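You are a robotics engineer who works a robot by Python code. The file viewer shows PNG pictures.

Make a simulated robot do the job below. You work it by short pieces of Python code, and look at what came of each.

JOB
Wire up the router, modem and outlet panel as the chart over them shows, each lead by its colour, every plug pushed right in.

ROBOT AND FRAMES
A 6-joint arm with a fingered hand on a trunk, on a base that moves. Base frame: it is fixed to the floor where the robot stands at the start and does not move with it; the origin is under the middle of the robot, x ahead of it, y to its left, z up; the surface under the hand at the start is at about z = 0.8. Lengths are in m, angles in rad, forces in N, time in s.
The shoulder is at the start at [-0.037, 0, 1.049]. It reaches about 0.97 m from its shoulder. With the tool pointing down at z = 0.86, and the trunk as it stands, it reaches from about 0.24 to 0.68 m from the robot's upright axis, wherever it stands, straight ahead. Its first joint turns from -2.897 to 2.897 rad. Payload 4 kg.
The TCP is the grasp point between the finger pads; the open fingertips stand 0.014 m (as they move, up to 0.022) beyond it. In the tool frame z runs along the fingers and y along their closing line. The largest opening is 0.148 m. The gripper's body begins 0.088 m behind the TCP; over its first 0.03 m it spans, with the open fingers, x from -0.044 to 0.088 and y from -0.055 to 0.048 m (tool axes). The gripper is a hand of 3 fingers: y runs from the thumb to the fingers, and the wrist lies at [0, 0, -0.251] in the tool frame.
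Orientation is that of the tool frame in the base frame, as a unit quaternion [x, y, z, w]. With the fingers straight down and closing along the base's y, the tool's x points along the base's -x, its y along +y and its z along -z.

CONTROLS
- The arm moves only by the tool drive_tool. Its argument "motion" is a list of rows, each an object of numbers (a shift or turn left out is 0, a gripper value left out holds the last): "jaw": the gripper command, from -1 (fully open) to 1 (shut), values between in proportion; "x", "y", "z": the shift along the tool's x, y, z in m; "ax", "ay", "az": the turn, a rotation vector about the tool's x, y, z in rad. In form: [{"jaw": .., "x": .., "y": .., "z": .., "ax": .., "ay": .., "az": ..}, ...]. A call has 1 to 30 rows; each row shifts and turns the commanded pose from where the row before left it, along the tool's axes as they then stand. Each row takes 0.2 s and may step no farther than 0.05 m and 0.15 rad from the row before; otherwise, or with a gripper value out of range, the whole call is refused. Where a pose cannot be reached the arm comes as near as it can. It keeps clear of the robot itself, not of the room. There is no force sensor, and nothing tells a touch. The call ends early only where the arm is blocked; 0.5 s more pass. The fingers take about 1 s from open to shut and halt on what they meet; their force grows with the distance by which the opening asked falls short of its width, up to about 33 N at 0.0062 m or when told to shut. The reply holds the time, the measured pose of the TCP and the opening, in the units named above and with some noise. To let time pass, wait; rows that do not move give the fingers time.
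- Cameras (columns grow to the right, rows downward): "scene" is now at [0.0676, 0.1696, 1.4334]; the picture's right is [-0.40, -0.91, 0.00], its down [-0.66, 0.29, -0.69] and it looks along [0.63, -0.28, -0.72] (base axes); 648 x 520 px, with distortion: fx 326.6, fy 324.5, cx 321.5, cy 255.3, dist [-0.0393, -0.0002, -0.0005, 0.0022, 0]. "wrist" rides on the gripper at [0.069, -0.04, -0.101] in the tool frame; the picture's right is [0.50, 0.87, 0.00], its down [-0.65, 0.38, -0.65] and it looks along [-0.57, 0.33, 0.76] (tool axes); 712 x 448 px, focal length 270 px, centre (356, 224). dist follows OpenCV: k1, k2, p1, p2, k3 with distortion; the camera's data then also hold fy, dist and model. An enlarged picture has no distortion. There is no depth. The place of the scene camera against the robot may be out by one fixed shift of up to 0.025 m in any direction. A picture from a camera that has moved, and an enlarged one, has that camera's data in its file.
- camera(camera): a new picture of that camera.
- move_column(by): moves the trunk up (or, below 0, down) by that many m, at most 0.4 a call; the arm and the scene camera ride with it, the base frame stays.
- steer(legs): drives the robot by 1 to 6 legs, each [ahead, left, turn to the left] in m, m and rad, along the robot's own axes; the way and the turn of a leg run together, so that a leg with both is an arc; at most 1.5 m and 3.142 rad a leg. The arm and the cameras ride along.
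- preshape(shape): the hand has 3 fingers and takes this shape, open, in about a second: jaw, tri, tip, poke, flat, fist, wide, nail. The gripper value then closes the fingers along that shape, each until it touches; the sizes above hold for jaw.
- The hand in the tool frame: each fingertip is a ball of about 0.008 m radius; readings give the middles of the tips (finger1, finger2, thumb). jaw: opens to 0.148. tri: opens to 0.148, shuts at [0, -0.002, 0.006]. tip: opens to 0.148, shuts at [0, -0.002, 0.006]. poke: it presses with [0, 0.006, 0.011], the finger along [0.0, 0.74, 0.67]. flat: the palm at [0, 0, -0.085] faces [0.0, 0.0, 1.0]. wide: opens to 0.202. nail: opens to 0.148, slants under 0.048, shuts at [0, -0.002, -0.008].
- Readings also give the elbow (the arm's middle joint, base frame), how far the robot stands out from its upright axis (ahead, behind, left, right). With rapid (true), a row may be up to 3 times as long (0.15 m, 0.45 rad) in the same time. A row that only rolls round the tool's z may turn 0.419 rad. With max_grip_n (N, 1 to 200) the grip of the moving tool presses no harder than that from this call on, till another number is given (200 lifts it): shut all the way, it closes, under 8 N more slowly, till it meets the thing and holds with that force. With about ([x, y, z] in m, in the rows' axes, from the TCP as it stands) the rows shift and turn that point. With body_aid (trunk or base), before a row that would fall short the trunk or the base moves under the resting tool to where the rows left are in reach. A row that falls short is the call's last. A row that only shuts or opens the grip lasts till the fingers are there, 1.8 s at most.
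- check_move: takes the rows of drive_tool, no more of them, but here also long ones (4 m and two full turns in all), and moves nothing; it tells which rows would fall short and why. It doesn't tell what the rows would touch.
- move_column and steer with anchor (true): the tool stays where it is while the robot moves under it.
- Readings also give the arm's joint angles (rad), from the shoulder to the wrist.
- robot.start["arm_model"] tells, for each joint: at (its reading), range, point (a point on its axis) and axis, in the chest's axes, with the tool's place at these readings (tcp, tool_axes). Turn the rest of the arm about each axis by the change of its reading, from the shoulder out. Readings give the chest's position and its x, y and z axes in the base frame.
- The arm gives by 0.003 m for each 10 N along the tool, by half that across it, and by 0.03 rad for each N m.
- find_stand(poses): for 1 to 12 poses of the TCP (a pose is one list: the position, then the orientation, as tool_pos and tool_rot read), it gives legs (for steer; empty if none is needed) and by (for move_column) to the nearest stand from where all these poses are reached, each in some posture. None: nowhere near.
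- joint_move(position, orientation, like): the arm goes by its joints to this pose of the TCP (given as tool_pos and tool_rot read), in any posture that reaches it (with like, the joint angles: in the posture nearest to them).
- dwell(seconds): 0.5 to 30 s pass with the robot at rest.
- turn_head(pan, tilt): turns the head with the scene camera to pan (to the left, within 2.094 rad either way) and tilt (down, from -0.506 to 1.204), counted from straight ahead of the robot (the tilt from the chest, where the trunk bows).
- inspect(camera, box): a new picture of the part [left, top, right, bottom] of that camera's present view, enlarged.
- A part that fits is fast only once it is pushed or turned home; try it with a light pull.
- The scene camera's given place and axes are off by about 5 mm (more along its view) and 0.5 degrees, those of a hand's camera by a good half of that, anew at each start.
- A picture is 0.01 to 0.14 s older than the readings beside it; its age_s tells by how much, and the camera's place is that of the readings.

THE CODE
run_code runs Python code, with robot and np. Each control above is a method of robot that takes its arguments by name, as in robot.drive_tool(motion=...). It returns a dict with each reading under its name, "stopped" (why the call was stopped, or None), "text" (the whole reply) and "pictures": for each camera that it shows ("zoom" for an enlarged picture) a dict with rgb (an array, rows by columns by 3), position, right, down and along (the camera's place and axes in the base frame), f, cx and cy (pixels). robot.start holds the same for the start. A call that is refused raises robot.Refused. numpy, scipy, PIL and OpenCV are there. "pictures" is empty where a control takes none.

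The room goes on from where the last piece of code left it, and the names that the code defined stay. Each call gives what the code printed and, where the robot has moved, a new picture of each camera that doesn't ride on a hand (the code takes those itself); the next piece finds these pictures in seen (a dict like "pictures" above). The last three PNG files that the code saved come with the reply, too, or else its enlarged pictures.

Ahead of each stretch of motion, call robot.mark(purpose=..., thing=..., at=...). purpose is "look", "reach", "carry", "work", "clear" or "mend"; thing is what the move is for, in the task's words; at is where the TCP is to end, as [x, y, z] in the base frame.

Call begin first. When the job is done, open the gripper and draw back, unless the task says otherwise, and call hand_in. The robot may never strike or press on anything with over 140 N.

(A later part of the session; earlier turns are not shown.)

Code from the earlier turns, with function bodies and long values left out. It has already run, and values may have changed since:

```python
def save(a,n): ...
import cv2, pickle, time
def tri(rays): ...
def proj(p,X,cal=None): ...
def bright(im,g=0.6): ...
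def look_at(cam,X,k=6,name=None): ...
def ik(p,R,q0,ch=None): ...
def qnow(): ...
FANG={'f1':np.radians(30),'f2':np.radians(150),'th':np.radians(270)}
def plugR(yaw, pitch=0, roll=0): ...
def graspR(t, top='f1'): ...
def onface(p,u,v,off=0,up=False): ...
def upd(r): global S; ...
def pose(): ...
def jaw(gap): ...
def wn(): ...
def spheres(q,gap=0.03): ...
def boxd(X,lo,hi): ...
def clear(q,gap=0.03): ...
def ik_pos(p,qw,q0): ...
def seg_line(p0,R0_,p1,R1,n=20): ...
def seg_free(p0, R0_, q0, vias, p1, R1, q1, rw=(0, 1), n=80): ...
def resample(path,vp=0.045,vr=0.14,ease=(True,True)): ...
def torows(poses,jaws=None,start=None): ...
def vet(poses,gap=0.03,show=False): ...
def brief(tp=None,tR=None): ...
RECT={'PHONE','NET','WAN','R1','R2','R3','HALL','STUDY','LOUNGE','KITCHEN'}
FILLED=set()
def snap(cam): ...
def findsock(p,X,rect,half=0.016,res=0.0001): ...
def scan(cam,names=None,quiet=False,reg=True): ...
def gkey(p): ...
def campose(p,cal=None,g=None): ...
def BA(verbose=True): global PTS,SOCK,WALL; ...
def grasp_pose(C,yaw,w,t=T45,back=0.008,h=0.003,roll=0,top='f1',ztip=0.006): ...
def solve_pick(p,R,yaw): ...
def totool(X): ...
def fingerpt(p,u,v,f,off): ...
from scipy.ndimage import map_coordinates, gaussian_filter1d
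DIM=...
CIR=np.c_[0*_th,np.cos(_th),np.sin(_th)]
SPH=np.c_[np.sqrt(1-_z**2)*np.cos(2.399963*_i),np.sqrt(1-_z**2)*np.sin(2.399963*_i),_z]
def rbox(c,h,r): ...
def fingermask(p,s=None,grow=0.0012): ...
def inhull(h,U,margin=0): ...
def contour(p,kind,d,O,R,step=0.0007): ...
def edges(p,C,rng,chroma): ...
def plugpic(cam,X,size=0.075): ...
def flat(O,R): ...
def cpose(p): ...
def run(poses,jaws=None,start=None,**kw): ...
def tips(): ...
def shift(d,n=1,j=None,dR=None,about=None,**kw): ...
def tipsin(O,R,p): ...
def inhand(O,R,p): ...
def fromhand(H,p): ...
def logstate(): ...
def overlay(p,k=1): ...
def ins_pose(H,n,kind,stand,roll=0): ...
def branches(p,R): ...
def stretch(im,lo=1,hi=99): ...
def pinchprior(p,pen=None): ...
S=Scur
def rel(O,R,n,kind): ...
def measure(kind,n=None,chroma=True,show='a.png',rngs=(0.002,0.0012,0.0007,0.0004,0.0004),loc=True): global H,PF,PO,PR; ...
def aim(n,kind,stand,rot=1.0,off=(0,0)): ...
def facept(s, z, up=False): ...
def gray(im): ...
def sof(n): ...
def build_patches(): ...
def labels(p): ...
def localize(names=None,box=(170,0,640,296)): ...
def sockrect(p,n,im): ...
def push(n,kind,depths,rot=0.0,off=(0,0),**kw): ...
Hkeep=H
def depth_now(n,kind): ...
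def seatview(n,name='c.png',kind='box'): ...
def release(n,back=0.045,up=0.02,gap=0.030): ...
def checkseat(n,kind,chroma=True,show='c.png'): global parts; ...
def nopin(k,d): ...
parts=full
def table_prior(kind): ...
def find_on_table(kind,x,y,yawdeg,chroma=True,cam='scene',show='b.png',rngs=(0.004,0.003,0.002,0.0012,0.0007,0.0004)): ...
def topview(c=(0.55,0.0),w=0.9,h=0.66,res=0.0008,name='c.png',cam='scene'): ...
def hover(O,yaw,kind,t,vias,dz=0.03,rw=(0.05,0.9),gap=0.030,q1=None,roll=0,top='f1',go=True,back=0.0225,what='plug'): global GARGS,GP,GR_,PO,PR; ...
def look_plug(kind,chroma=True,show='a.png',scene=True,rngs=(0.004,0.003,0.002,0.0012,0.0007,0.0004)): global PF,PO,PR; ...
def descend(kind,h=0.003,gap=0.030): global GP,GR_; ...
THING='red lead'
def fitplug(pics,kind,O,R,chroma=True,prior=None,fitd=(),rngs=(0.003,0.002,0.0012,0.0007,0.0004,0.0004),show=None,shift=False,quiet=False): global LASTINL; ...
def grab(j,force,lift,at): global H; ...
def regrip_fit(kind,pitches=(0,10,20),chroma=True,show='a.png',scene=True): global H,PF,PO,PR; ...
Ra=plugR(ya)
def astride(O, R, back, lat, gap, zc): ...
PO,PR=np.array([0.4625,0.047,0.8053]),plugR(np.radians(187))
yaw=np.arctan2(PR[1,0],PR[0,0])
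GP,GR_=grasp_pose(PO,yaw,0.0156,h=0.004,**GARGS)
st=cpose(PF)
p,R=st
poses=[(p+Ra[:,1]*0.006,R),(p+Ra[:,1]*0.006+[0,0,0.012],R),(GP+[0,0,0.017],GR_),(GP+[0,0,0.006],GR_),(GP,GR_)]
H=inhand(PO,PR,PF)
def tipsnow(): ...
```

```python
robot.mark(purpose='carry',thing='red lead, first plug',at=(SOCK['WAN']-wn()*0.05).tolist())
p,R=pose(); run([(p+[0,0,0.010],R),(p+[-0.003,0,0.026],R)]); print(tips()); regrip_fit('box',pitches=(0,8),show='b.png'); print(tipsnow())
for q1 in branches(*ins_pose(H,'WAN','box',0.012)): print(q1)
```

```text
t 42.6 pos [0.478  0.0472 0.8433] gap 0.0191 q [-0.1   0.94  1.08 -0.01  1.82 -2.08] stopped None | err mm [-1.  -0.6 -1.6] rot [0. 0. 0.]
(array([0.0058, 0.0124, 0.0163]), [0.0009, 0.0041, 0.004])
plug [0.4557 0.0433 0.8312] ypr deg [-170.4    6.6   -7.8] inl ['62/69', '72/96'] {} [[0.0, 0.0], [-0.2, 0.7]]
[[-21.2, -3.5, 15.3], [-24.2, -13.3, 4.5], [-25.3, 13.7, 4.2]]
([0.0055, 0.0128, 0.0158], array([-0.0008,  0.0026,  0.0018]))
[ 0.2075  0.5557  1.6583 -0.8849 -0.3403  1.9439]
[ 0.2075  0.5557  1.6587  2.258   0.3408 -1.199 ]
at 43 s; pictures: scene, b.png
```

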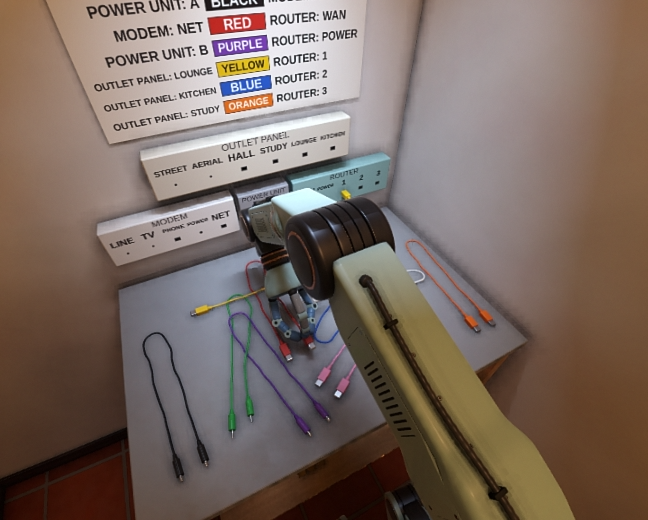

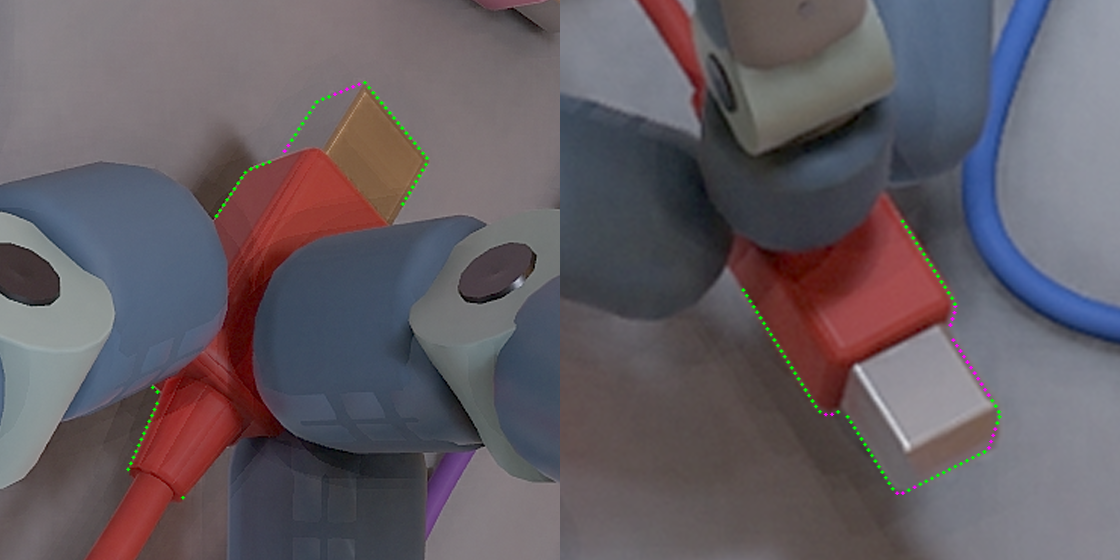

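```python
def carry(n,kind,vias,stand=0.012,roll=0,branch=None,rw=(0.0,0.9),go=True,pre=0.04):
    ip,iR=ins_pose(H,n,kind,stand,roll); B=branches(ip,iR); q0=qnow()
    if branch is None: q1=min(B,key=lambda q:np.abs(q-q0)[3:].sum()+(3 if q[4]*q0[4]<0 else 0))
    else: q1=[q for q in B if np.sign(q[4])==branch][0]
    poses=resample(seg_free(*pose(),q0,list(vias)+[ip-wn()*pre+[0,0,0.008]],ip,iR,q1,rw=rw)); qe=vet(poses,0.014)
    if np.abs(qe-q1).max()>0.1: print('BRANCH MISMATCH',q1); return poses
    if go:
        robot.mark(purpose='carry',thing=THING+' to '+n,at=ip.tolist()); run(poses); logstate(); print(tips())
    return poses
carry('WAN','box',[[0.49,0.03,0.91],[0.60,-0.05,0.965]]); localize(); regrip_fit('box',pitches=(0,8),scene=False); rel(PO,PR,'WAN','box')
save(bright(snap('wrist')['rgb']),'b.png')
```

```text
rows 27 maxdq 0.11 ikerr 0.0000 limit 0.21 q_end [ 0.21  0.56  1.66  2.26  0.34 -1.2 ] {'table': (0.036, 'tip', 0), 'wall': (0.073, 'tip', 26), 'right': (0.153, 'wrist', 13), 'low': (0.028, 'tip', 26), 'up': (0.067, 'wrist', 0)}
t 48.5 pos [ 0.7598 -0.0899  0.9381] gap 0.0193 q [ 0.2   0.56  1.65  2.25  0.33 -1.19] stopped None | err mm [3.1 0.8 2.1] rot [-0.0039  0.0049 -0.0017]
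reading-cam base [ 0.5 -0.7  0.3] tool [0.2 0.8 0.2] rot [0.1 2.  0.8]
(array([0.005 , 0.0119, 0.0163]), [0.0024, 0.0031, 0.004])
loc ['WAN'] 8 [-0.1   0.21  0.78  0.32 -0.1   0.01] rms mm 0.07
plug [ 0.7842 -0.0852  0.9271] ypr deg [4.7 1.2 0.1] inl ['49/70'] {} 
[[-20.8, -3.1, 13.7], [-25.3, -13.4, 5.4], [-25.2, 13.5, 3.9]]
tip vs WAN (in,left,up) mm [-9.26  2.66  2.04] ypr [1.3 1.2 0.1]
at 48 s; pictures: scene, a.png, b.png
```

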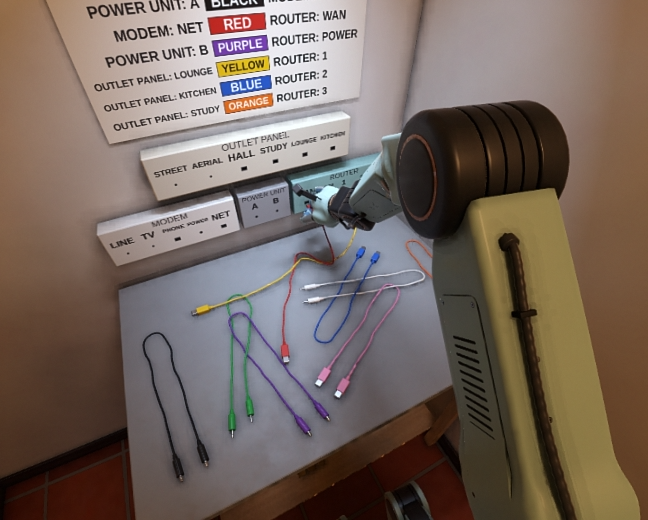

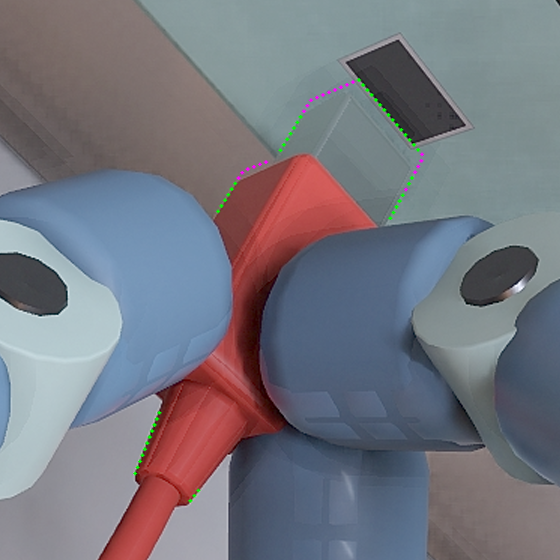

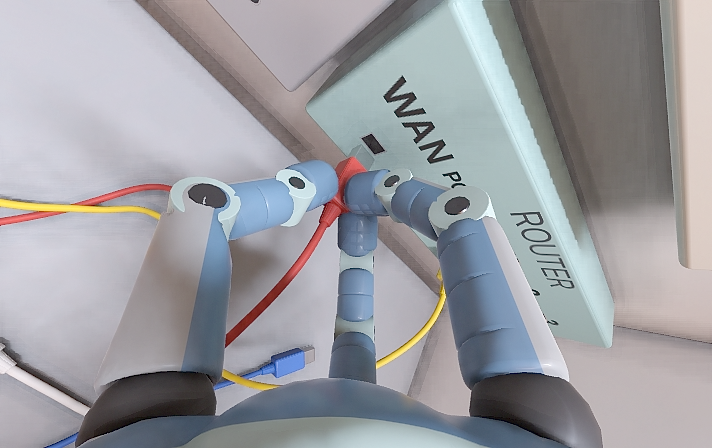

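```python
def contour(p,kind,d,O,R,step=0.0006):
    PV=parts(kind,d); hs=[]; out=[]; o,Rc=campose(p); sc=p['f']/((O-o)@Rc[:,2]); oc=(o-O)@R
    for V in PV:
        U=proj(p,O+V@R.T); idx=cv2.convexHull(U.astype(np.float32),returnPoints=False)[:,0]; hs.append((idx,U))
    off=np.cumsum([0]+[len(V) for V in PV])
    for k,(idx,U) in enumerate(hs):
        h=U[idx]; e=np.roll(h,-1,0)-h; L=np.linalg.norm(e,axis=1); cs=np.r_[0,np.cumsum(L)]; t=np.arange(0,cs[-1],max(step*sc,2.0))
        j=np.minimum(np.searchsorted(cs,t,side='right')-1,len(L)-1); f=(t-cs[j])/np.maximum(L[j],1e-9); P=h[j]+e[j]*f[:,None]; n=np.c_[e[j,1],-e[j,0]]/np.maximum(L[j,None],1e-9); n*=np.sign(((P-h.mean(0))*n).sum(1))[:,None]
        keep=np.ones(len(P),bool)
        for k2,(i2,U2) in enumerate(hs):
            if k2!=k and not(k==0 and k2==1 and oc[0]<0): keep&=~inhull(U2[i2],P,0.0004*sc)
        ia=idx[j]; ib=np.roll(idx,-1)[j]
        if k==2: keep&=~((ia>=48)&(ib>=48))
        out.append(np.c_[ia+off[k],ib+off[k],f,P,n,np.full(len(P),k)][keep])
    C=np.vstack(out); H,W=p['rgb'].shape[:2]; keep=(C[:,3]>3)&(C[:,3]<W-4)&(C[:,4]>3)&(C[:,4]<H-4)
    V=np.vstack(PV); X=O+(V[C[:,0].astype(int)]*(1-C[:,2:3])+V[C[:,1].astype(int)]*C[:,2:3])@R.T; dist=np.linalg.norm(X-o,axis=1)
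    for h,dd in p.get('fm',[]): keep&=~(inhull(h,C[:,3:5])&(dd<dist+0.004))
    keep&=(X-SOCK['A'])@wn()<-0.0003
    return C[keep],sc
def sockpoly(n,grow=0):
    if n in RECT: return np.array([[0,a*(0.00655+grow),b*(0.0046+grow)] for a,b in((1,1),(1,-1),(-1,-1),(-1,1))])
    return CIR*((0.0025 if n in('LINE','TV','STREET','AERIAL') else 0.0034)+grow)
def edges(p,C,rng,chroma):
    if 'lab' not in p:
        p['lab']=cv2.GaussianBlur(cv2.cvtColor((np.asarray(p['rgb'])/255.).astype(np.float32),cv2.COLOR_RGB2Lab),(0,0),0.8)
        m=np.ones(p['rgb'].shape[:2],np.float32); o,Rc=campose(p); Rw=plugR(WALL[4])
        for n in SOCK:
            if n not in FILLED and 0.05<(SOCK[n]-o)@Rc[:,2]<0.25 and np.abs(proj(p,SOCK[n])).max()<2000:
                cv2.fillPoly(m,[np.round(proj(p,SOCK[n]+sockpoly(n,0.0011)@Rw.T)).astype(np.int32)],0); cv2.fillPoly(m,[np.round(proj(p,SOCK[n]+sockpoly(n,-0.0005)@Rw.T)).astype(np.int32)],1)
        p['ok']=m
    t=np.arange(-np.ceil(rng)-2,np.ceil(rng)+2.01,0.5); U=C[:,None,3:5]+t[None,:,None]*C[:,None,5:7]; tg=np.c_[-C[:,6],C[:,5]]
    prof=sum(np.stack([map_coordinates(p['lab'][...,c],[(U+k*tg[:,None])[...,1],(U+k*tg[:,None])[...,0]],order=1,mode='nearest') for c in range(3)],-1) for k in(-3,-1.5,0,1.5,3))/5
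    g=gaussian_filter1d(prof,1.5,axis=1,order=1)*2; wl=np.where((C[:,7]!=1)&chroma,0.35,1.0)
    g=np.sqrt((g[...,0]*wl[:,None])**2+g[...,1]**2+g[...,2]**2); ok=map_coordinates(p['ok'],[U[...,1],U[...,0]],order=0,mode='nearest'); gw=g*ok*np.exp(-0.5*(t/rng)**2*1.2)
    j=np.clip(gw.argmax(1),1,len(t)-2); i=np.arange(len(C)); a,b,c=g[i,j-1],g[i,j],g[i,j+1]
    dt=np.clip(0.25*(a-c)/np.minimum(a-2*b+c,-1e-6),-0.5,0.5)
    return t[j]+dt,np.clip(b/np.where(C[:,7]==1,1.0,2.0),0,1)*(np.abs(t[j])<=rng+0.5)*ok[:,len(t)//2]*(b>=np.maximum(a,c))
def fingermask(p,s=None,grow=0.0008):
    s=s or S; tp,tR=(cpose(p) if p['cam']=='wrist' else pose()); o,R=campose(p); out=[]
    for f,tip in zip(('f1','f2','th'),s['fingertips']):
        a=FANG[f]; e=np.array([np.cos(a),np.sin(a),0]); tip=np.array(tip); r=tip@e
        ch=[(tip+e*0.0008+[0,0,-0.0005],0.0092),(tip+e*(0.019-0.2*r)+[0,0,-0.018],0.0112),(e*(0.044+r*0.42)+[0,0,-0.042],0.0125),(e*0.037+[0,0,-0.09],0.012)]
        for (A,ra),(B,rb) in zip(ch,ch[1:]):
            X=tp+np.vstack([A+SPH*(ra+grow),B+SPH*(rb+grow)])@tR.T
            if (((X-o)@R)[:,2]).min()<0.005: continue
            h=cv2.convexHull(proj(p,X).astype(np.float32))[:,0]; out.append((h,np.linalg.norm(tp+tR@A-o)))
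    return out
regrip_fit('box',pitches=(0,3,6),scene=False); rel(PO,PR,'WAN','box')
im=stretch(PF['rgb']).copy()
for h,_ in PF['fm']: cv2.polylines(im,[h.astype(np.int32)],True,(255,255,0),1)
save(cv2.resize(im[:,100:620],None,fx=2,fy=2,interpolation=cv2.INTER_CUBIC),'b.png')
```

```text
plug [ 0.7838 -0.0858  0.9259] ypr deg [ 3.   4.7 -0.8] inl ['85/118'] {} 
[[-21.2, -3.4, 13.6], [-24.9, -13.6, 4.9], [-25.4, 13.3, 3.8]]
tip vs WAN (in,left,up) mm [-9.77  1.78  0.1 ] ypr [-0.3  4.7 -0.8]
at 48 s; pictures: a.png, b.png
```

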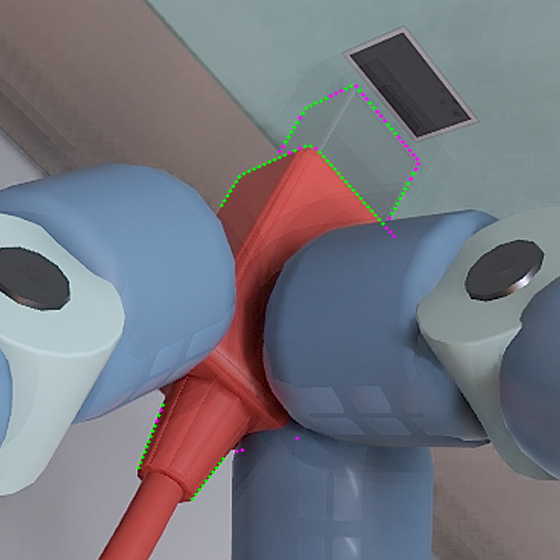

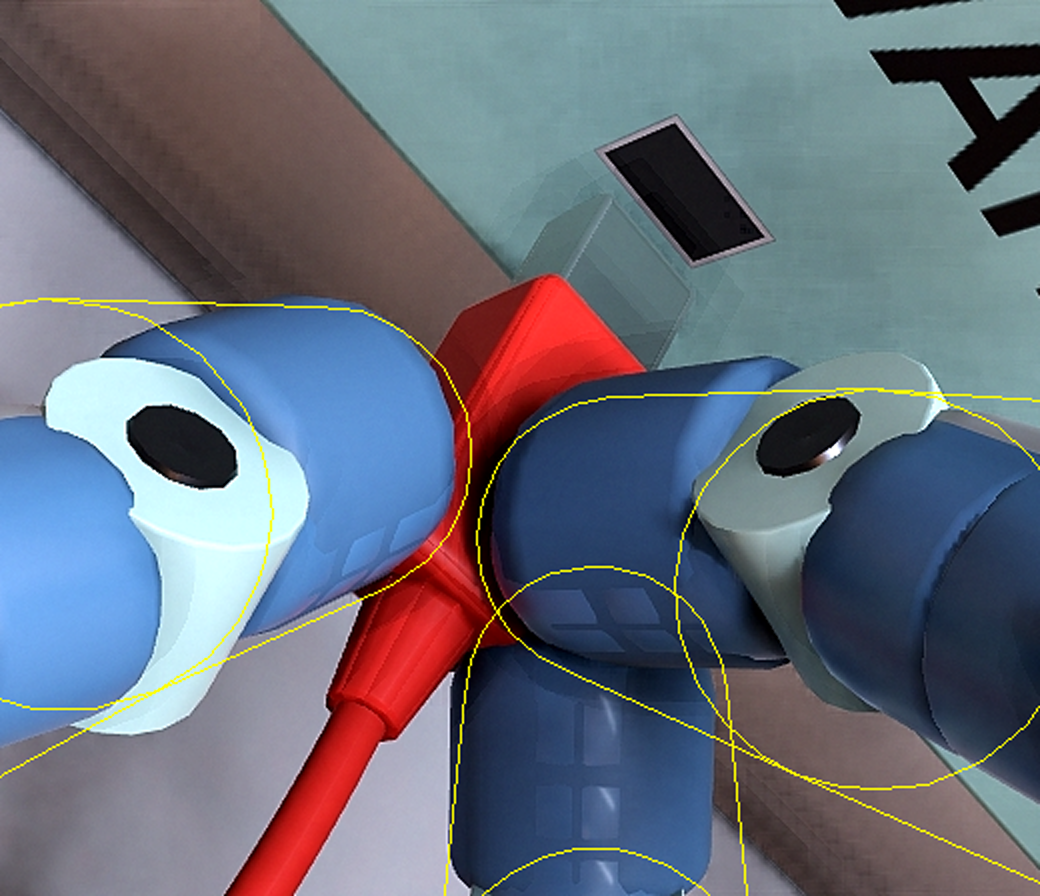

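```python
def polish(kind,n=None,chroma=True,show='a.png',fitd=()):
    global PO,PR,H
    best=None
    for dp,dr in((0,0),(2.5,0),(-2.5,0))+(((0,-4),(0,4)) if kind=='box' else ()):
        Rg=PR@plugR(0,np.radians(dp),np.radians(dr)); piv=PO-PR[:,0]*0.02
        O,R,d=fitplug([PF],kind,piv+Rg@PR.T@(PO-piv),Rg,prior=pinchprior(PF),chroma=chroma,quiet=True,rngs=(0.0012,0.001,0.0007,0.0005,0.0004))
        if best is None or LASTINL>best[0]: best=(LASTINL,O,R)
    PO,PR,d=fitplug([PF],kind,best[1],best[2],prior=pinchprior(PF),chroma=chroma,show=show,rngs=(0.0006,0.0005,0.0005,0.0004),fitd=fitd); H=inhand(PO,PR,PF)
    if n: return rel(PO,PR,n,kind)
polish('box','WAN',show='a.png'); O_,R_=PO,PR
fitplug([PF],'box',PO,PR,prior=pinchprior(PF),show='b.png',fitd=('l','w','h','W','H'),rngs=(0.001,0.001,0.001,0.0007,0.0005,0.0004))
```

```text
plug [ 0.7837 -0.0858  0.9258] ypr deg [2.6 5.5 0. ] inl ['89/120'] {} 
tip vs WAN (in,left,up) mm [-9.82  1.63 -0.21] ypr [-0.7  5.5  0. ]
plug [ 0.7839 -0.0858  0.9258] ypr deg [ 3.3  4.2 -1.2] inl ['95/119'] {'l': 11.48, 'w': 12.17, 'h': 7.48, 'W': 15.63, 'H': 12.64}
at 48 s; pictures: a.png, b.png
```

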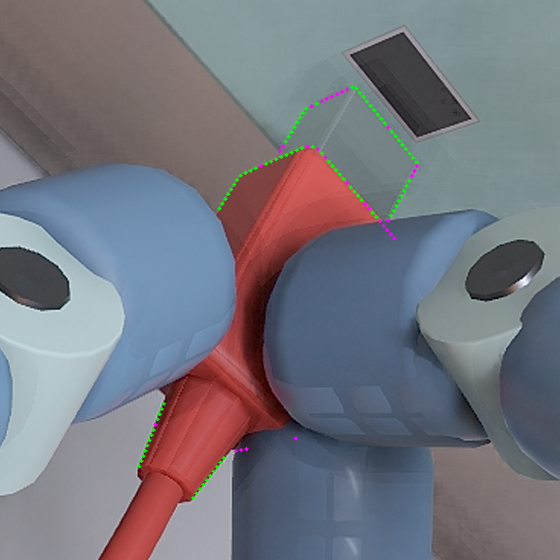

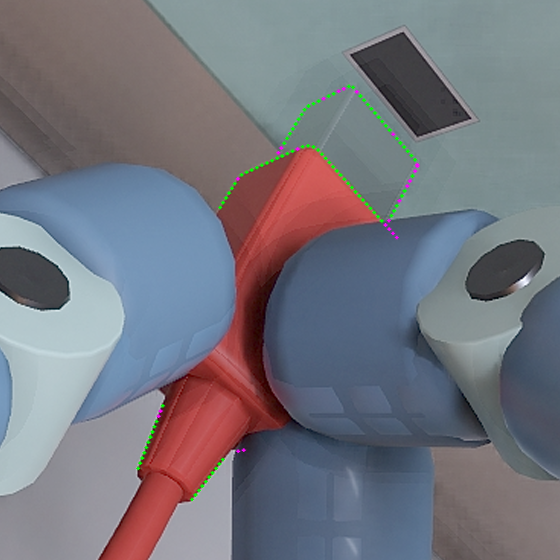

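```python
DIM['box'].update(l=0.0116,w=0.012,h=0.0077)
def measure(kind,n,chroma=True,show='a.png'):
    global PF,PO,PR
    localize(); PO,PR=fromhand(H,snap('wrist')); PF=plugpic('wrist',PO-PR[:,0]*0.009,0.062)
    return polish(kind,n,chroma,show)
polish('box','WAN',show=None)
st,tg=aim('WAN','box',0.0025,rot=0.9)
robot.mark(purpose='work',thing='red plug into router WAN',at=(tg[0]+wn()*0.014).tolist())
run(seg_line(*st,*tg,2)[1:],start=st); measure('box','WAN'); seatview('WAN')
```

```text
plug [ 0.7838 -0.0858  0.9258] ypr deg [ 2.9  5.  -0.7] inl ['91/119'] {} 
tip vs WAN (in,left,up) mm [-9.97  1.71 -0.03] ypr [-0.5  5.  -0.7]
t 49.4 pos [ 0.7652 -0.092   0.9349] gap 0.0184 q [ 0.22  0.59  1.66  2.41  0.44 -1.34] stopped None | err mm [-0.6 -1.3 -0.8] rot [0.0045 0.0016 0.0018]
loc [] 8 [-0.17 -0.83  0.67 -0.16 -0.08 -0.15] rms mm 0.03
plug [ 0.79   -0.0873  0.9227] ypr deg [3.1 1.8 1.6] inl ['102/117'] {} 
tip vs WAN (in,left,up) mm [-3.81 -0.08 -2.48] ypr [-0.2  1.8  1.6]
at 49 s; pictures: scene, a.png, c.png
```

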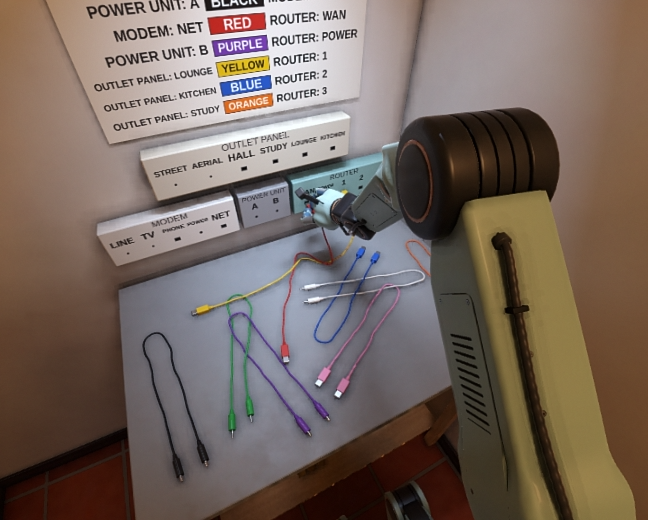

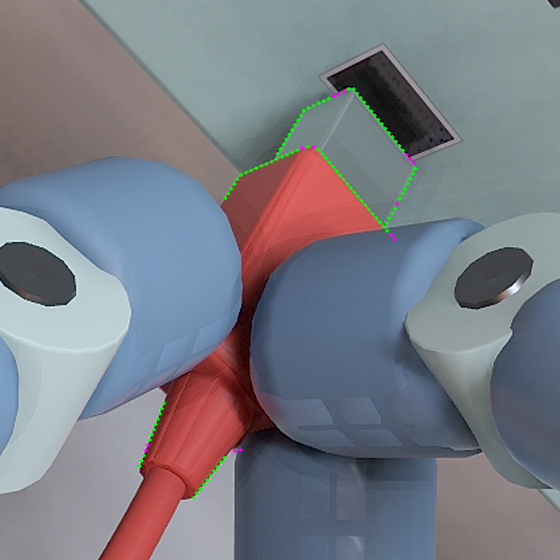

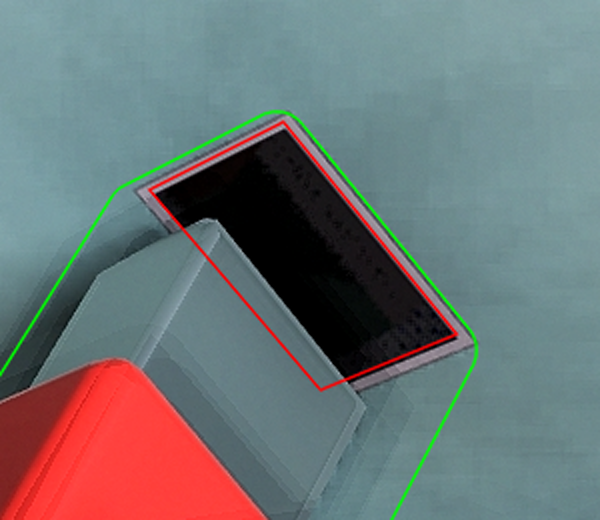

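```python
print(tips(),tipsnow(),tipsin(PO,PR,PF).tolist())
push('WAN','box',[-0.0025,0.0005,0.004],rot=0.6,off=(0,0.0004)); print(tips()); measure('box','WAN'); seatview('WAN')
```

```text
(array([0.003 , 0.0121, 0.0163]), [0.0015, 0.0032, 0.004]) ([0.0017, 0.0116, 0.0174], array([0.0011, 0.0032, 0.0042])) [[-23.2, -1.9, 13.6], [-25.4, -13.1, 5.2], [-25.6, 13.2, 4.5]]
t 50.4 pos [ 0.77   -0.0913  0.9363] gap 0.0192 q [ 0.21  0.6   1.65  2.46  0.44 -1.41] stopped None | err mm [-2.1 -0.9 -1.1] rot [-0.0046 -0.0038 -0.0028]
(array([0.0035, 0.0121, 0.0163]), [0.0011, 0.0032, 0.004])
loc [] 8 [-0.01 -0.2   2.09 -0.12 -0.1  -0.04] rms mm 0.02
plug [ 0.7958 -0.0865  0.9258] ypr deg [3.4 0.7 0.1] inl ['63/83'] {} 
tip vs WAN (in,left,up) mm [2.05 0.39 0.82] ypr [0.  0.7 0.1]
at 50 s; pictures: scene, a.png, c.png
```

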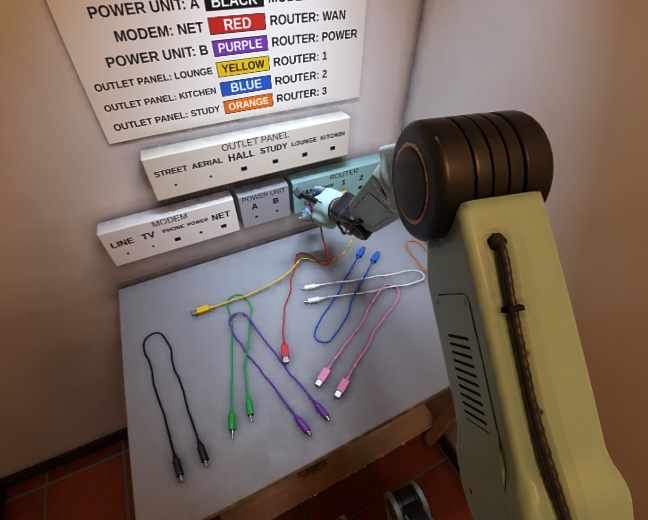

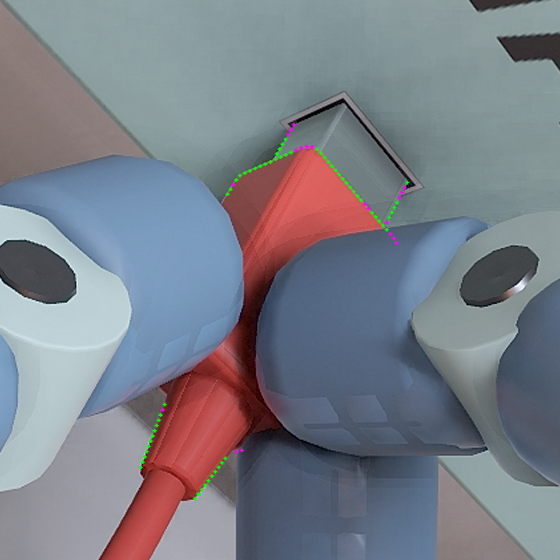

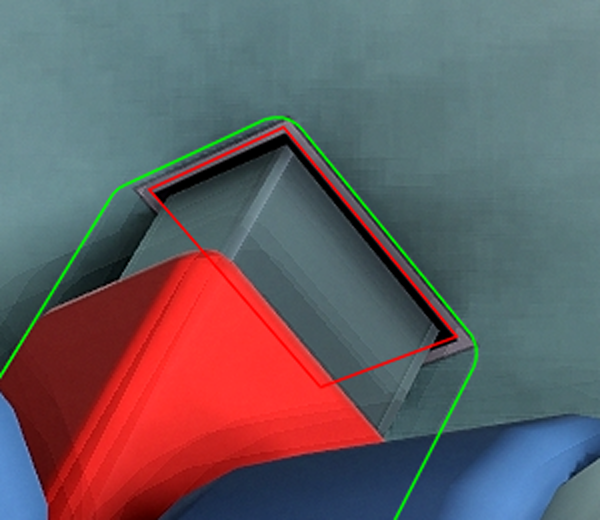

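```python
def home(n,kind,d,rows=3,**kw):
    global Hkeep
    r=upd(robot.drive_tool(motion=shift(wn()*d,rows),**kw)); brief(); Hkeep=H; e=depth_now(n,kind); print(tips()); return e
home('WAN','box',0.0145); seatview('WAN'); save(stretch(look_at('wrist',SOCK['WAN']-wn()*0.015,4)['rgb']),'b.png')
```

```text
t 51.3 pos [ 0.7811 -0.0891  0.9364] gap 0.0193 q [ 0.2   0.62  1.6   2.43  0.42 -1.37] stopped None
loc ['B', 'RPOW'] 7 [-0.49 -0.96  0.6   0.86 -0.12  0.22] rms mm 0.06
tip vs WAN (in,left,up) mm [12.29  0.23  0.4 ] ypr [0.  0.8 0.1]
(array([0.0035, 0.0121, 0.0163]), [0.0011, 0.0032, 0.004])
at 51 s; pictures: scene, c.png, b.png
```

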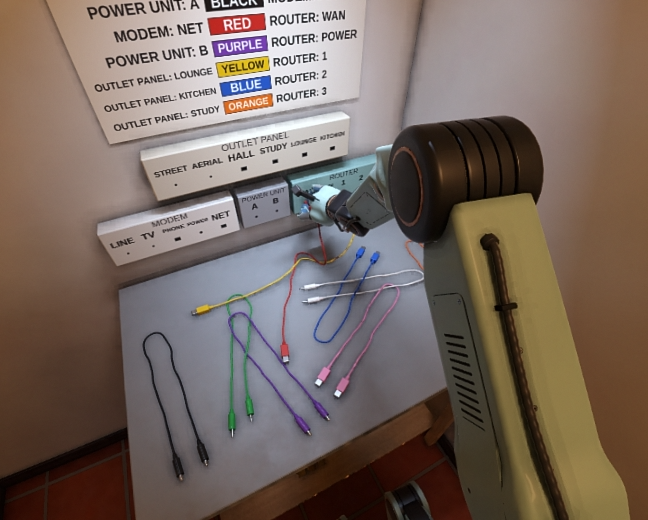

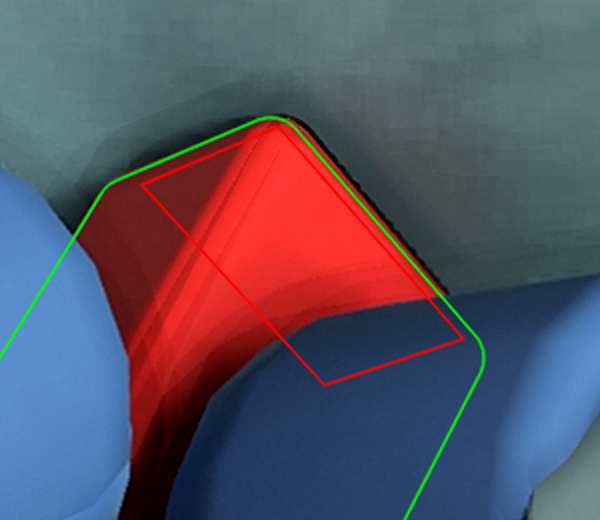

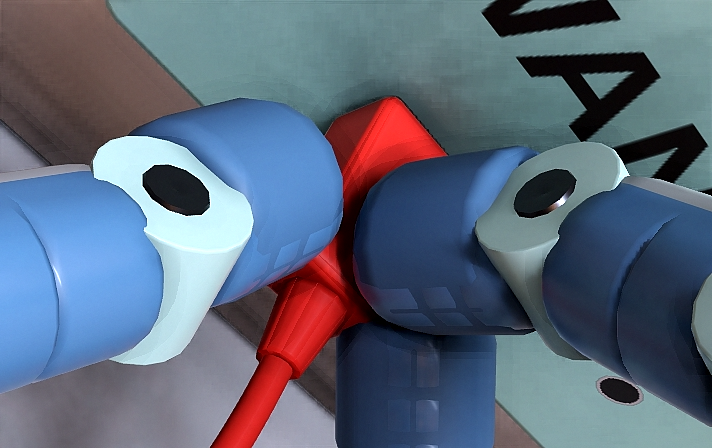

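```python
def release(n,ease,back=0.04,up=0.022,gap=0.030):
    p,R=pose(); d=-wn()*back+[0,0,up]
    upd(robot.drive_tool(motion=shift(-wn()*ease,1)))
    p,R=pose(); robot.mark(purpose='clear',thing=THING,at=(p+d).tolist())
    rows=[{'jaw':jaw(gap)}]+torows([(p-wn()*0.012+[0,0,0.005],R),(p+d,R)])
    r=upd(robot.drive_tool(motion=rows)); brief(); FILLED.add(n); print(tips())
release('WAN',0.0078); z=checkseat('WAN','box',show='a.png'); topview((0.62,0.05),0.7,0.45,0.0006)
```

```text
t 53.6 pos [ 0.7407 -0.0918  0.9584] gap 0.0302 q [ 0.22  0.5   1.78  2.46  0.47 -1.43] stopped None
(array([0.023 , 0.0218, 0.0213]), [0.0062, 0.0056, 0.0061])
loc ['B', 'KITCHEN'] 8 [-0.46 -0.99  0.27  0.18  1.92  0.59] rms mm 0.08
plug [ 0.8053 -0.0862  0.925 ] ypr deg [3.3 0.5 0.9] inl ['124/141'] {} 
SEAT WAN front face (in,left,up) mm [-0.05  0.11  0.11]
at 54 s; pictures: scene, a.png, c.png
```

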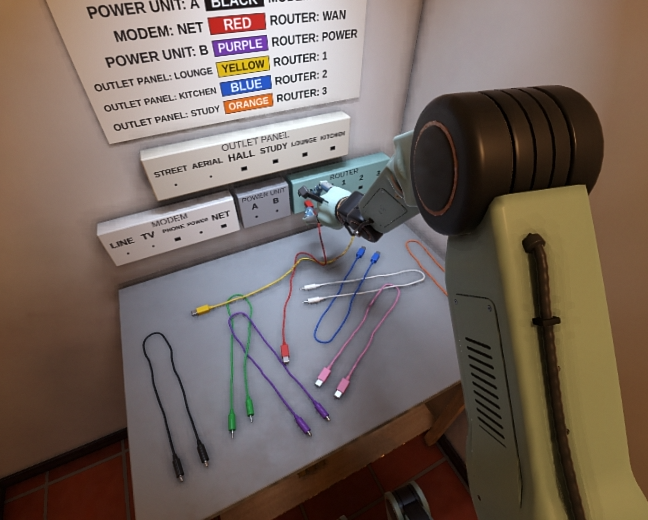

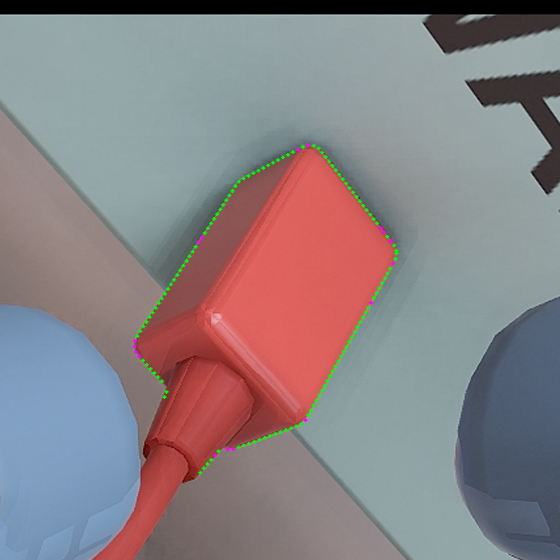

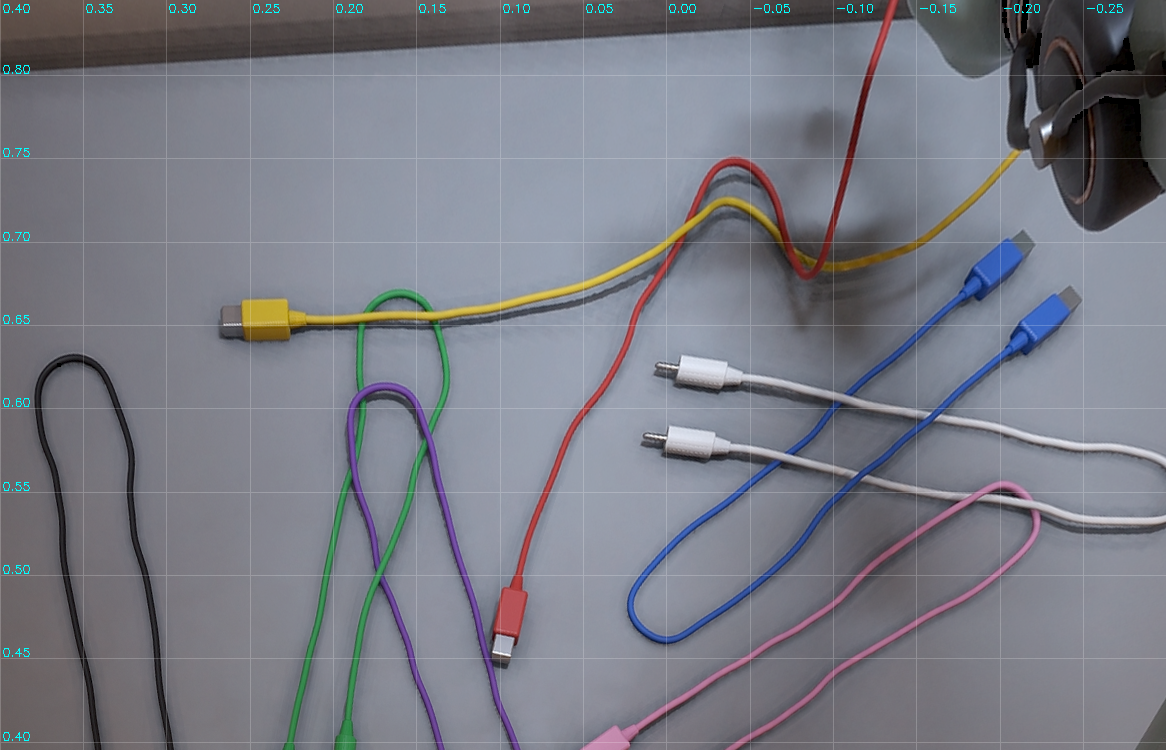

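```python
Oy,yy=find_on_table('box',0.648,0.254,92,show='b.png')
THING='yellow lead'
poses=hover(Oy,yy,'box',53,[[0.665,-0.05,0.985],[0.635,0.16,0.93]],dz=0.010,gap=0.029,what='second plug',back=0.023); look_plug('box')
```

```text
plug [0.651  0.2539 0.8053] ypr deg [91.5  0.  -0. ] inl ['126/178'] {} 
rows 16 maxdq 0.16 ikerr 0.0000 limit 0.40 q_end [-0.05  0.94  1.16  1.06  1.15 -1.12] {'table': (0.01, 'tip', 15), 'wall': (0.099, 'tip', 0), 'right': (0.236, 'wrist', 0), 'low': (0.054, 'tip', 0), 'up': (0.075, 'tip', 0)}
t 57.2 pos [0.6485 0.2325 0.8285] gap 0.0307 q [-0.05  0.93  1.18  1.05  1.15 -1.12] stopped None | err mm [-3.1  0.9 -0.6] rot [-0.0003  0.0002  0.0039]
reading-cam base [-0.  -1.5 -0.7] tool [-1.3 -0.8 -0.8] rot [ 1.   0.2 -0.7]
plug [0.6496 0.2555 0.8055] ypr deg [91.4  0.   0. ] inl ['142/174'] {} 
[[-3.1, 0.8, 38.0], [-24.1, -17.8, 12.1], [-23.0, 20.1, 11.7]]
at 57 s; pictures: scene, b.png, a.png
```

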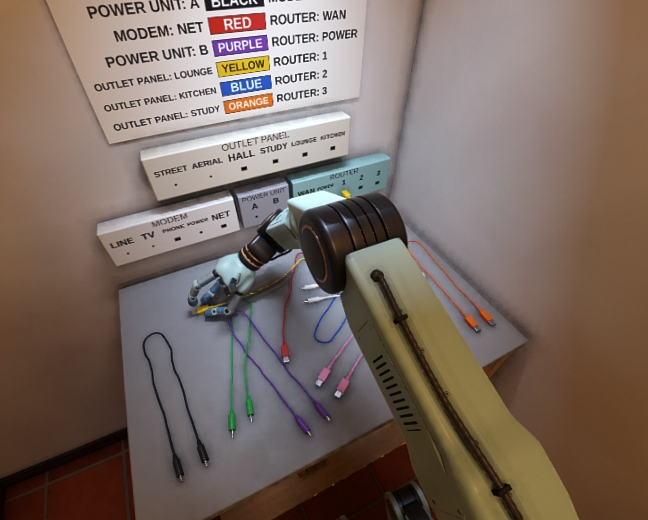

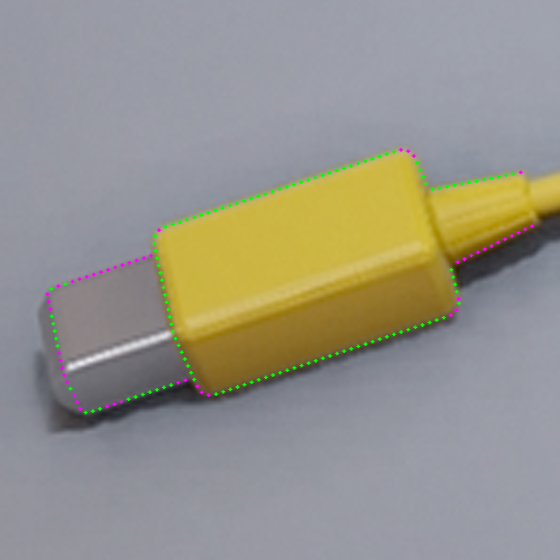

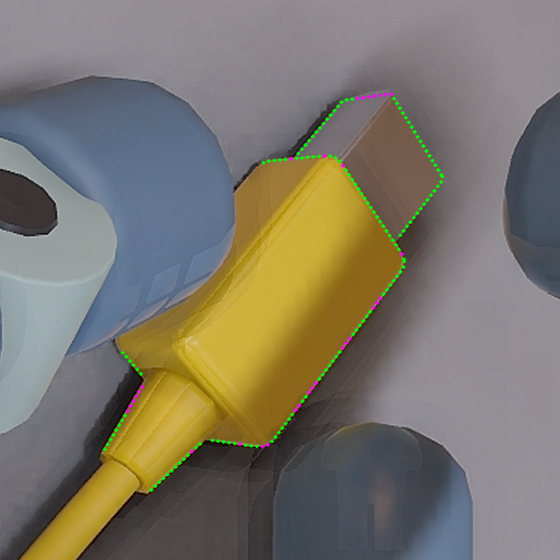

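```python
def sink(kind,hopen=0.0025,back=0.0235):
    # put the open side fingertips hopen above the plug's axis, centred
    cp,cR=cpose(PF); yaw=np.arctan2(PR[1,0],PR[0,0]); Rp=plugR(yaw,0,GARGS['roll']); R1=Rp@graspR(GARGS['t'],GARGS['top'])
    rf=S['finger_gap']/2+0.008; e=np.array([np.cos(FANG[GARGS['top']]),np.sin(FANG[GARGS['top']]),0]); rc=(DIM[kind]['W']/2+0.008)/0.866
    P=PO-Rp[:,0]*(back+0.5*(rf-rc)*np.cos(GARGS['t']))+Rp[:,2]*hopen; p1=P-R1@(-0.5*rf*e+[0,0,0.006])
    run([(p1+[0,0,0.004],R1),(p1,R1)],start=(cp,cR)); print(tips())
def pinch(gap,force,wait=2):
    global H
    H=inhand(PO,PR,PF); upd(robot.drive_tool(motion=[{'jaw':jaw(gap)}]+[{}]*wait,max_grip_n=force)); brief(); print(tips())
sink('box'); look_plug('box'); pinch(0.0165,12); regrip_fit('box',pitches=(0,),show='b.png'); print(tipsnow())
```

```text
t 58.0 pos [0.6496 0.2299 0.8211] gap 0.0305 q [-0.04  0.95  1.16  1.06  1.14 -1.12] stopped None | err mm [-0.5 -2.8  0.2] rot [ 0.0043  0.0074 -0.0032]
(array([0.0225, 0.0222, 0.0213]), [0.0061, 0.0048, 0.0061])
plug [0.6484 0.2547 0.8056] ypr deg [91.4  0.   0. ] inl ['151/185'] {} 
[[-5.7, -1.1, 30.2], [-26.8, -19.3, 4.1], [-25.3, 18.6, 4.0]]
t 59.9 pos [0.6497 0.2298 0.8211] gap 0.0169 q [-0.04  0.95  1.17  1.06  1.14 -1.12] stopped None
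(array([0.0102, 0.017 , 0.0165]), [0.0036, 0.0052, 0.0055])
plug [0.649  0.254  0.8065] ypr deg [89.3  1.9 -0. ] inl ['86/112', '20/117'] {} [[0.0, -0.0], [1.0, 0.3]]
[[-15.1, 0.4, 20.4], [-24.7, -14.4, 3.1], [-24.2, 14.3, 4.8]]
([0.0096, 0.0179, 0.0172], array([0.003 , 0.0043, 0.0049]))
at 60 s; pictures: scene, a.png, b.png
```

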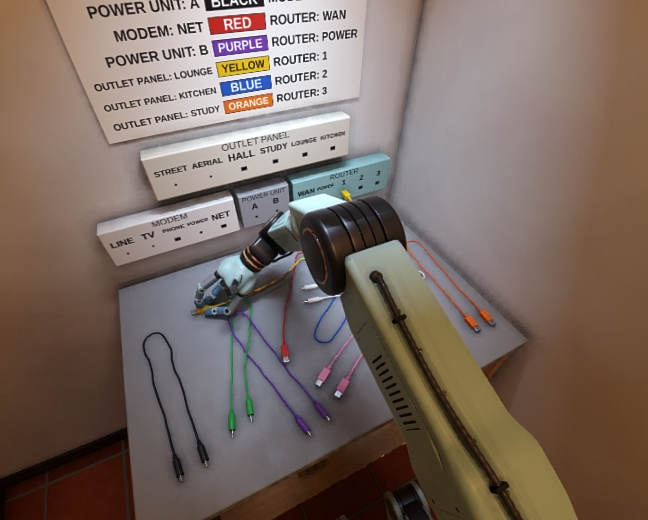

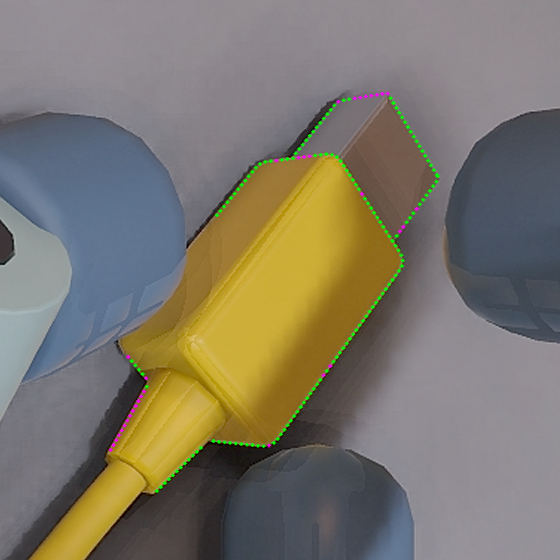

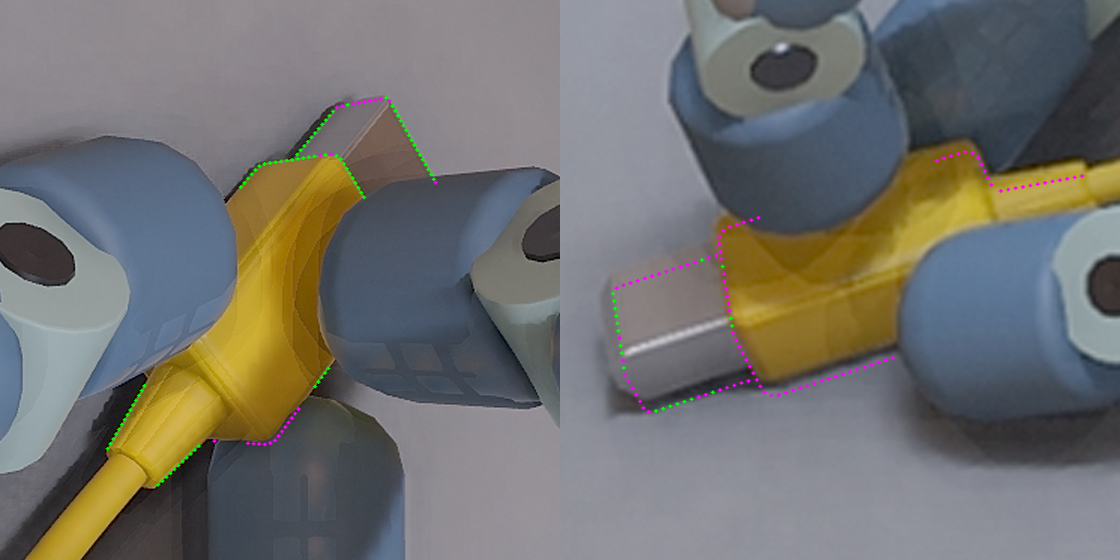

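```python
ps=plugpic('scene',PO)
O,R,d=fitplug([PF,ps],'box',[0.6484,0.2547,0.8056],plugR(np.radians(91.4)),prior=flat,shift=True,show='a.png',rngs=(0.003,0.002,0.0012,0.0007,0.0004)); print(tipsin(O,R,PF))
im=bright(ps['rgb']).copy(); o,Rc=campose(ps); tp,tR=cpose(PF)
for f in S['fingertips']:
    X=tp+tR@np.array(f); u,v=proj(ps,X); cv2.circle(im,(int(u*8),int(v*8)),int(8*0.008*ps['f']/((X-o)@Rc[:,2])),(255,0,0),1,cv2.LINE_AA,3)
save(cv2.resize(im[130:390,190:510],None,fx=3,fy=3,interpolation=cv2.INTER_CUBIC),'b.png')
```

```text
plug [0.6492 0.2544 0.8058] ypr deg [90.6  0.  -0. ] inl ['75/104', '21/116'] {} [[0.0, -0.0], [1.2, -0.3]]
[[-14.9   1.   21.6]
 [-25.4 -13.5   4.6]
 [-24.2  15.1   6.3]]
at 60 s; pictures: a.png, b.png
```

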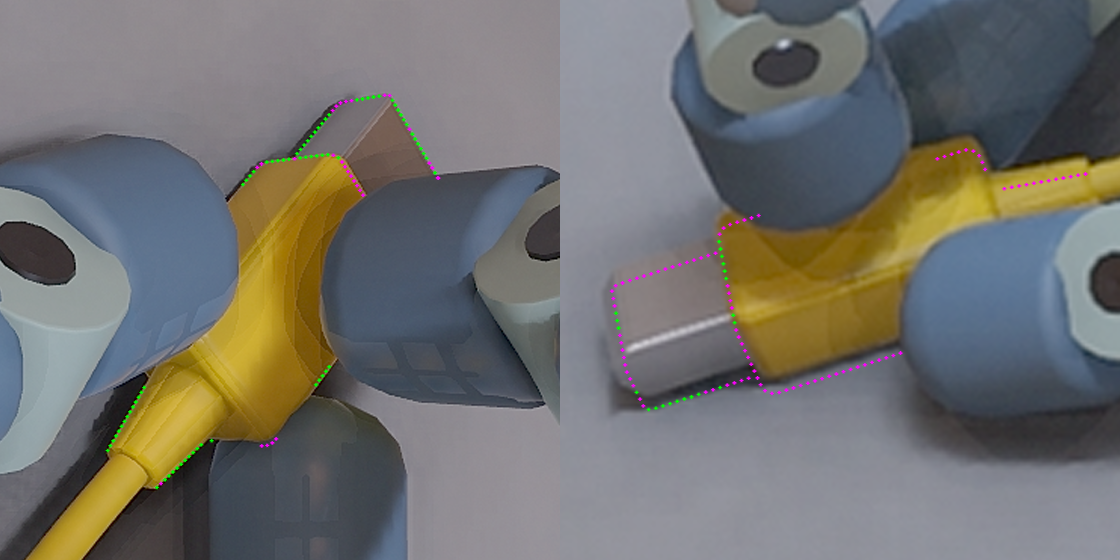

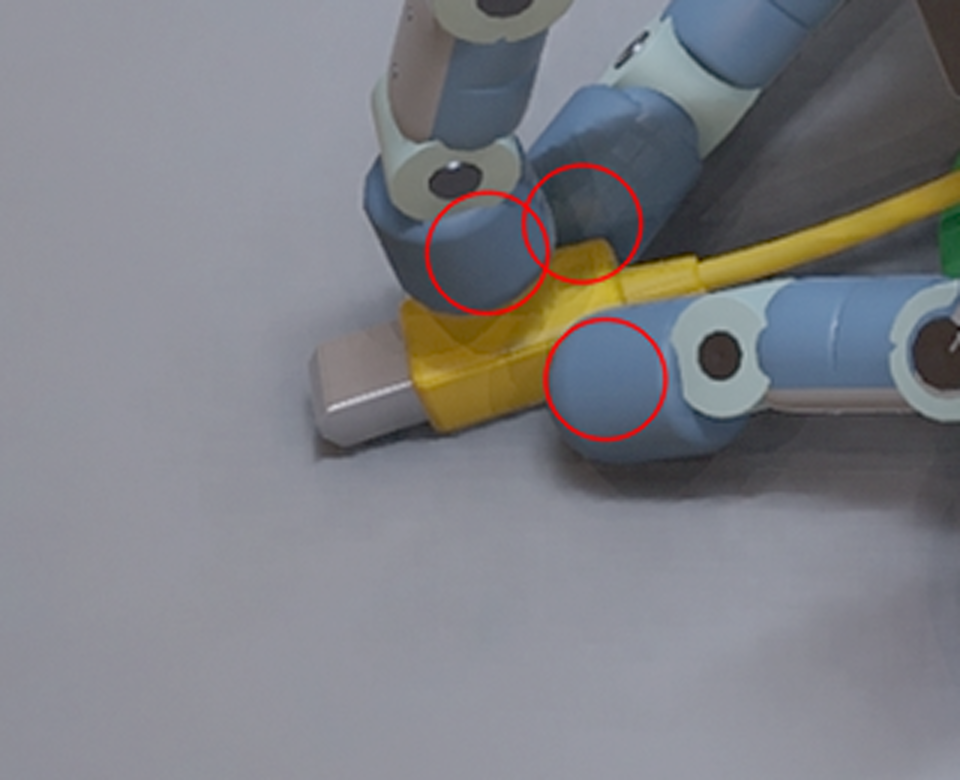

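```python
robot.mark(purpose='carry',thing='yellow lead, second plug',at=(SOCK['LOUNGE']-wn()*0.05).tolist())
p,R=pose(); run([(p+[0,0,0.010],R),(p+[0,-0.004,0.03],R)]); print(tips()); scan('scene',quiet=True); regrip_fit('box',pitches=(0,8,-8),show='b.png'); print(tipsnow())
for q1 in branches(*ins_pose(H,'LOUNGE','box',0.012)): print(q1)
```

```text
t 60.8 pos [0.6494 0.2254 0.8508] gap 0.0172 q [-0.04  0.89  1.2   1.05  1.16 -1.1 ] stopped None | err mm [-0.3 -0.4 -0.3] rot [-0.0023  0.0004  0.0013]
(array([0.0098, 0.0155, 0.0163]), [0.0033, 0.0062, 0.0051])
plug [0.6473 0.2497 0.839 ] ypr deg [91.4  2.4  0.9] inl ['79/115', '73/120'] {} [[0.0, 0.0], [1.4, 1.6]]
[[-15.7, -0.3, 20.0], [-23.4, -13.6, 3.9], [-24.3, 14.1, 4.1]]
([0.0095, 0.0168, 0.0155], array([0.0023, 0.0052, 0.0045]))
[ 0.1972  0.352   1.5425  1.1161  0.2445 -0.1779]
at 61 s; pictures: scene, b.png
```

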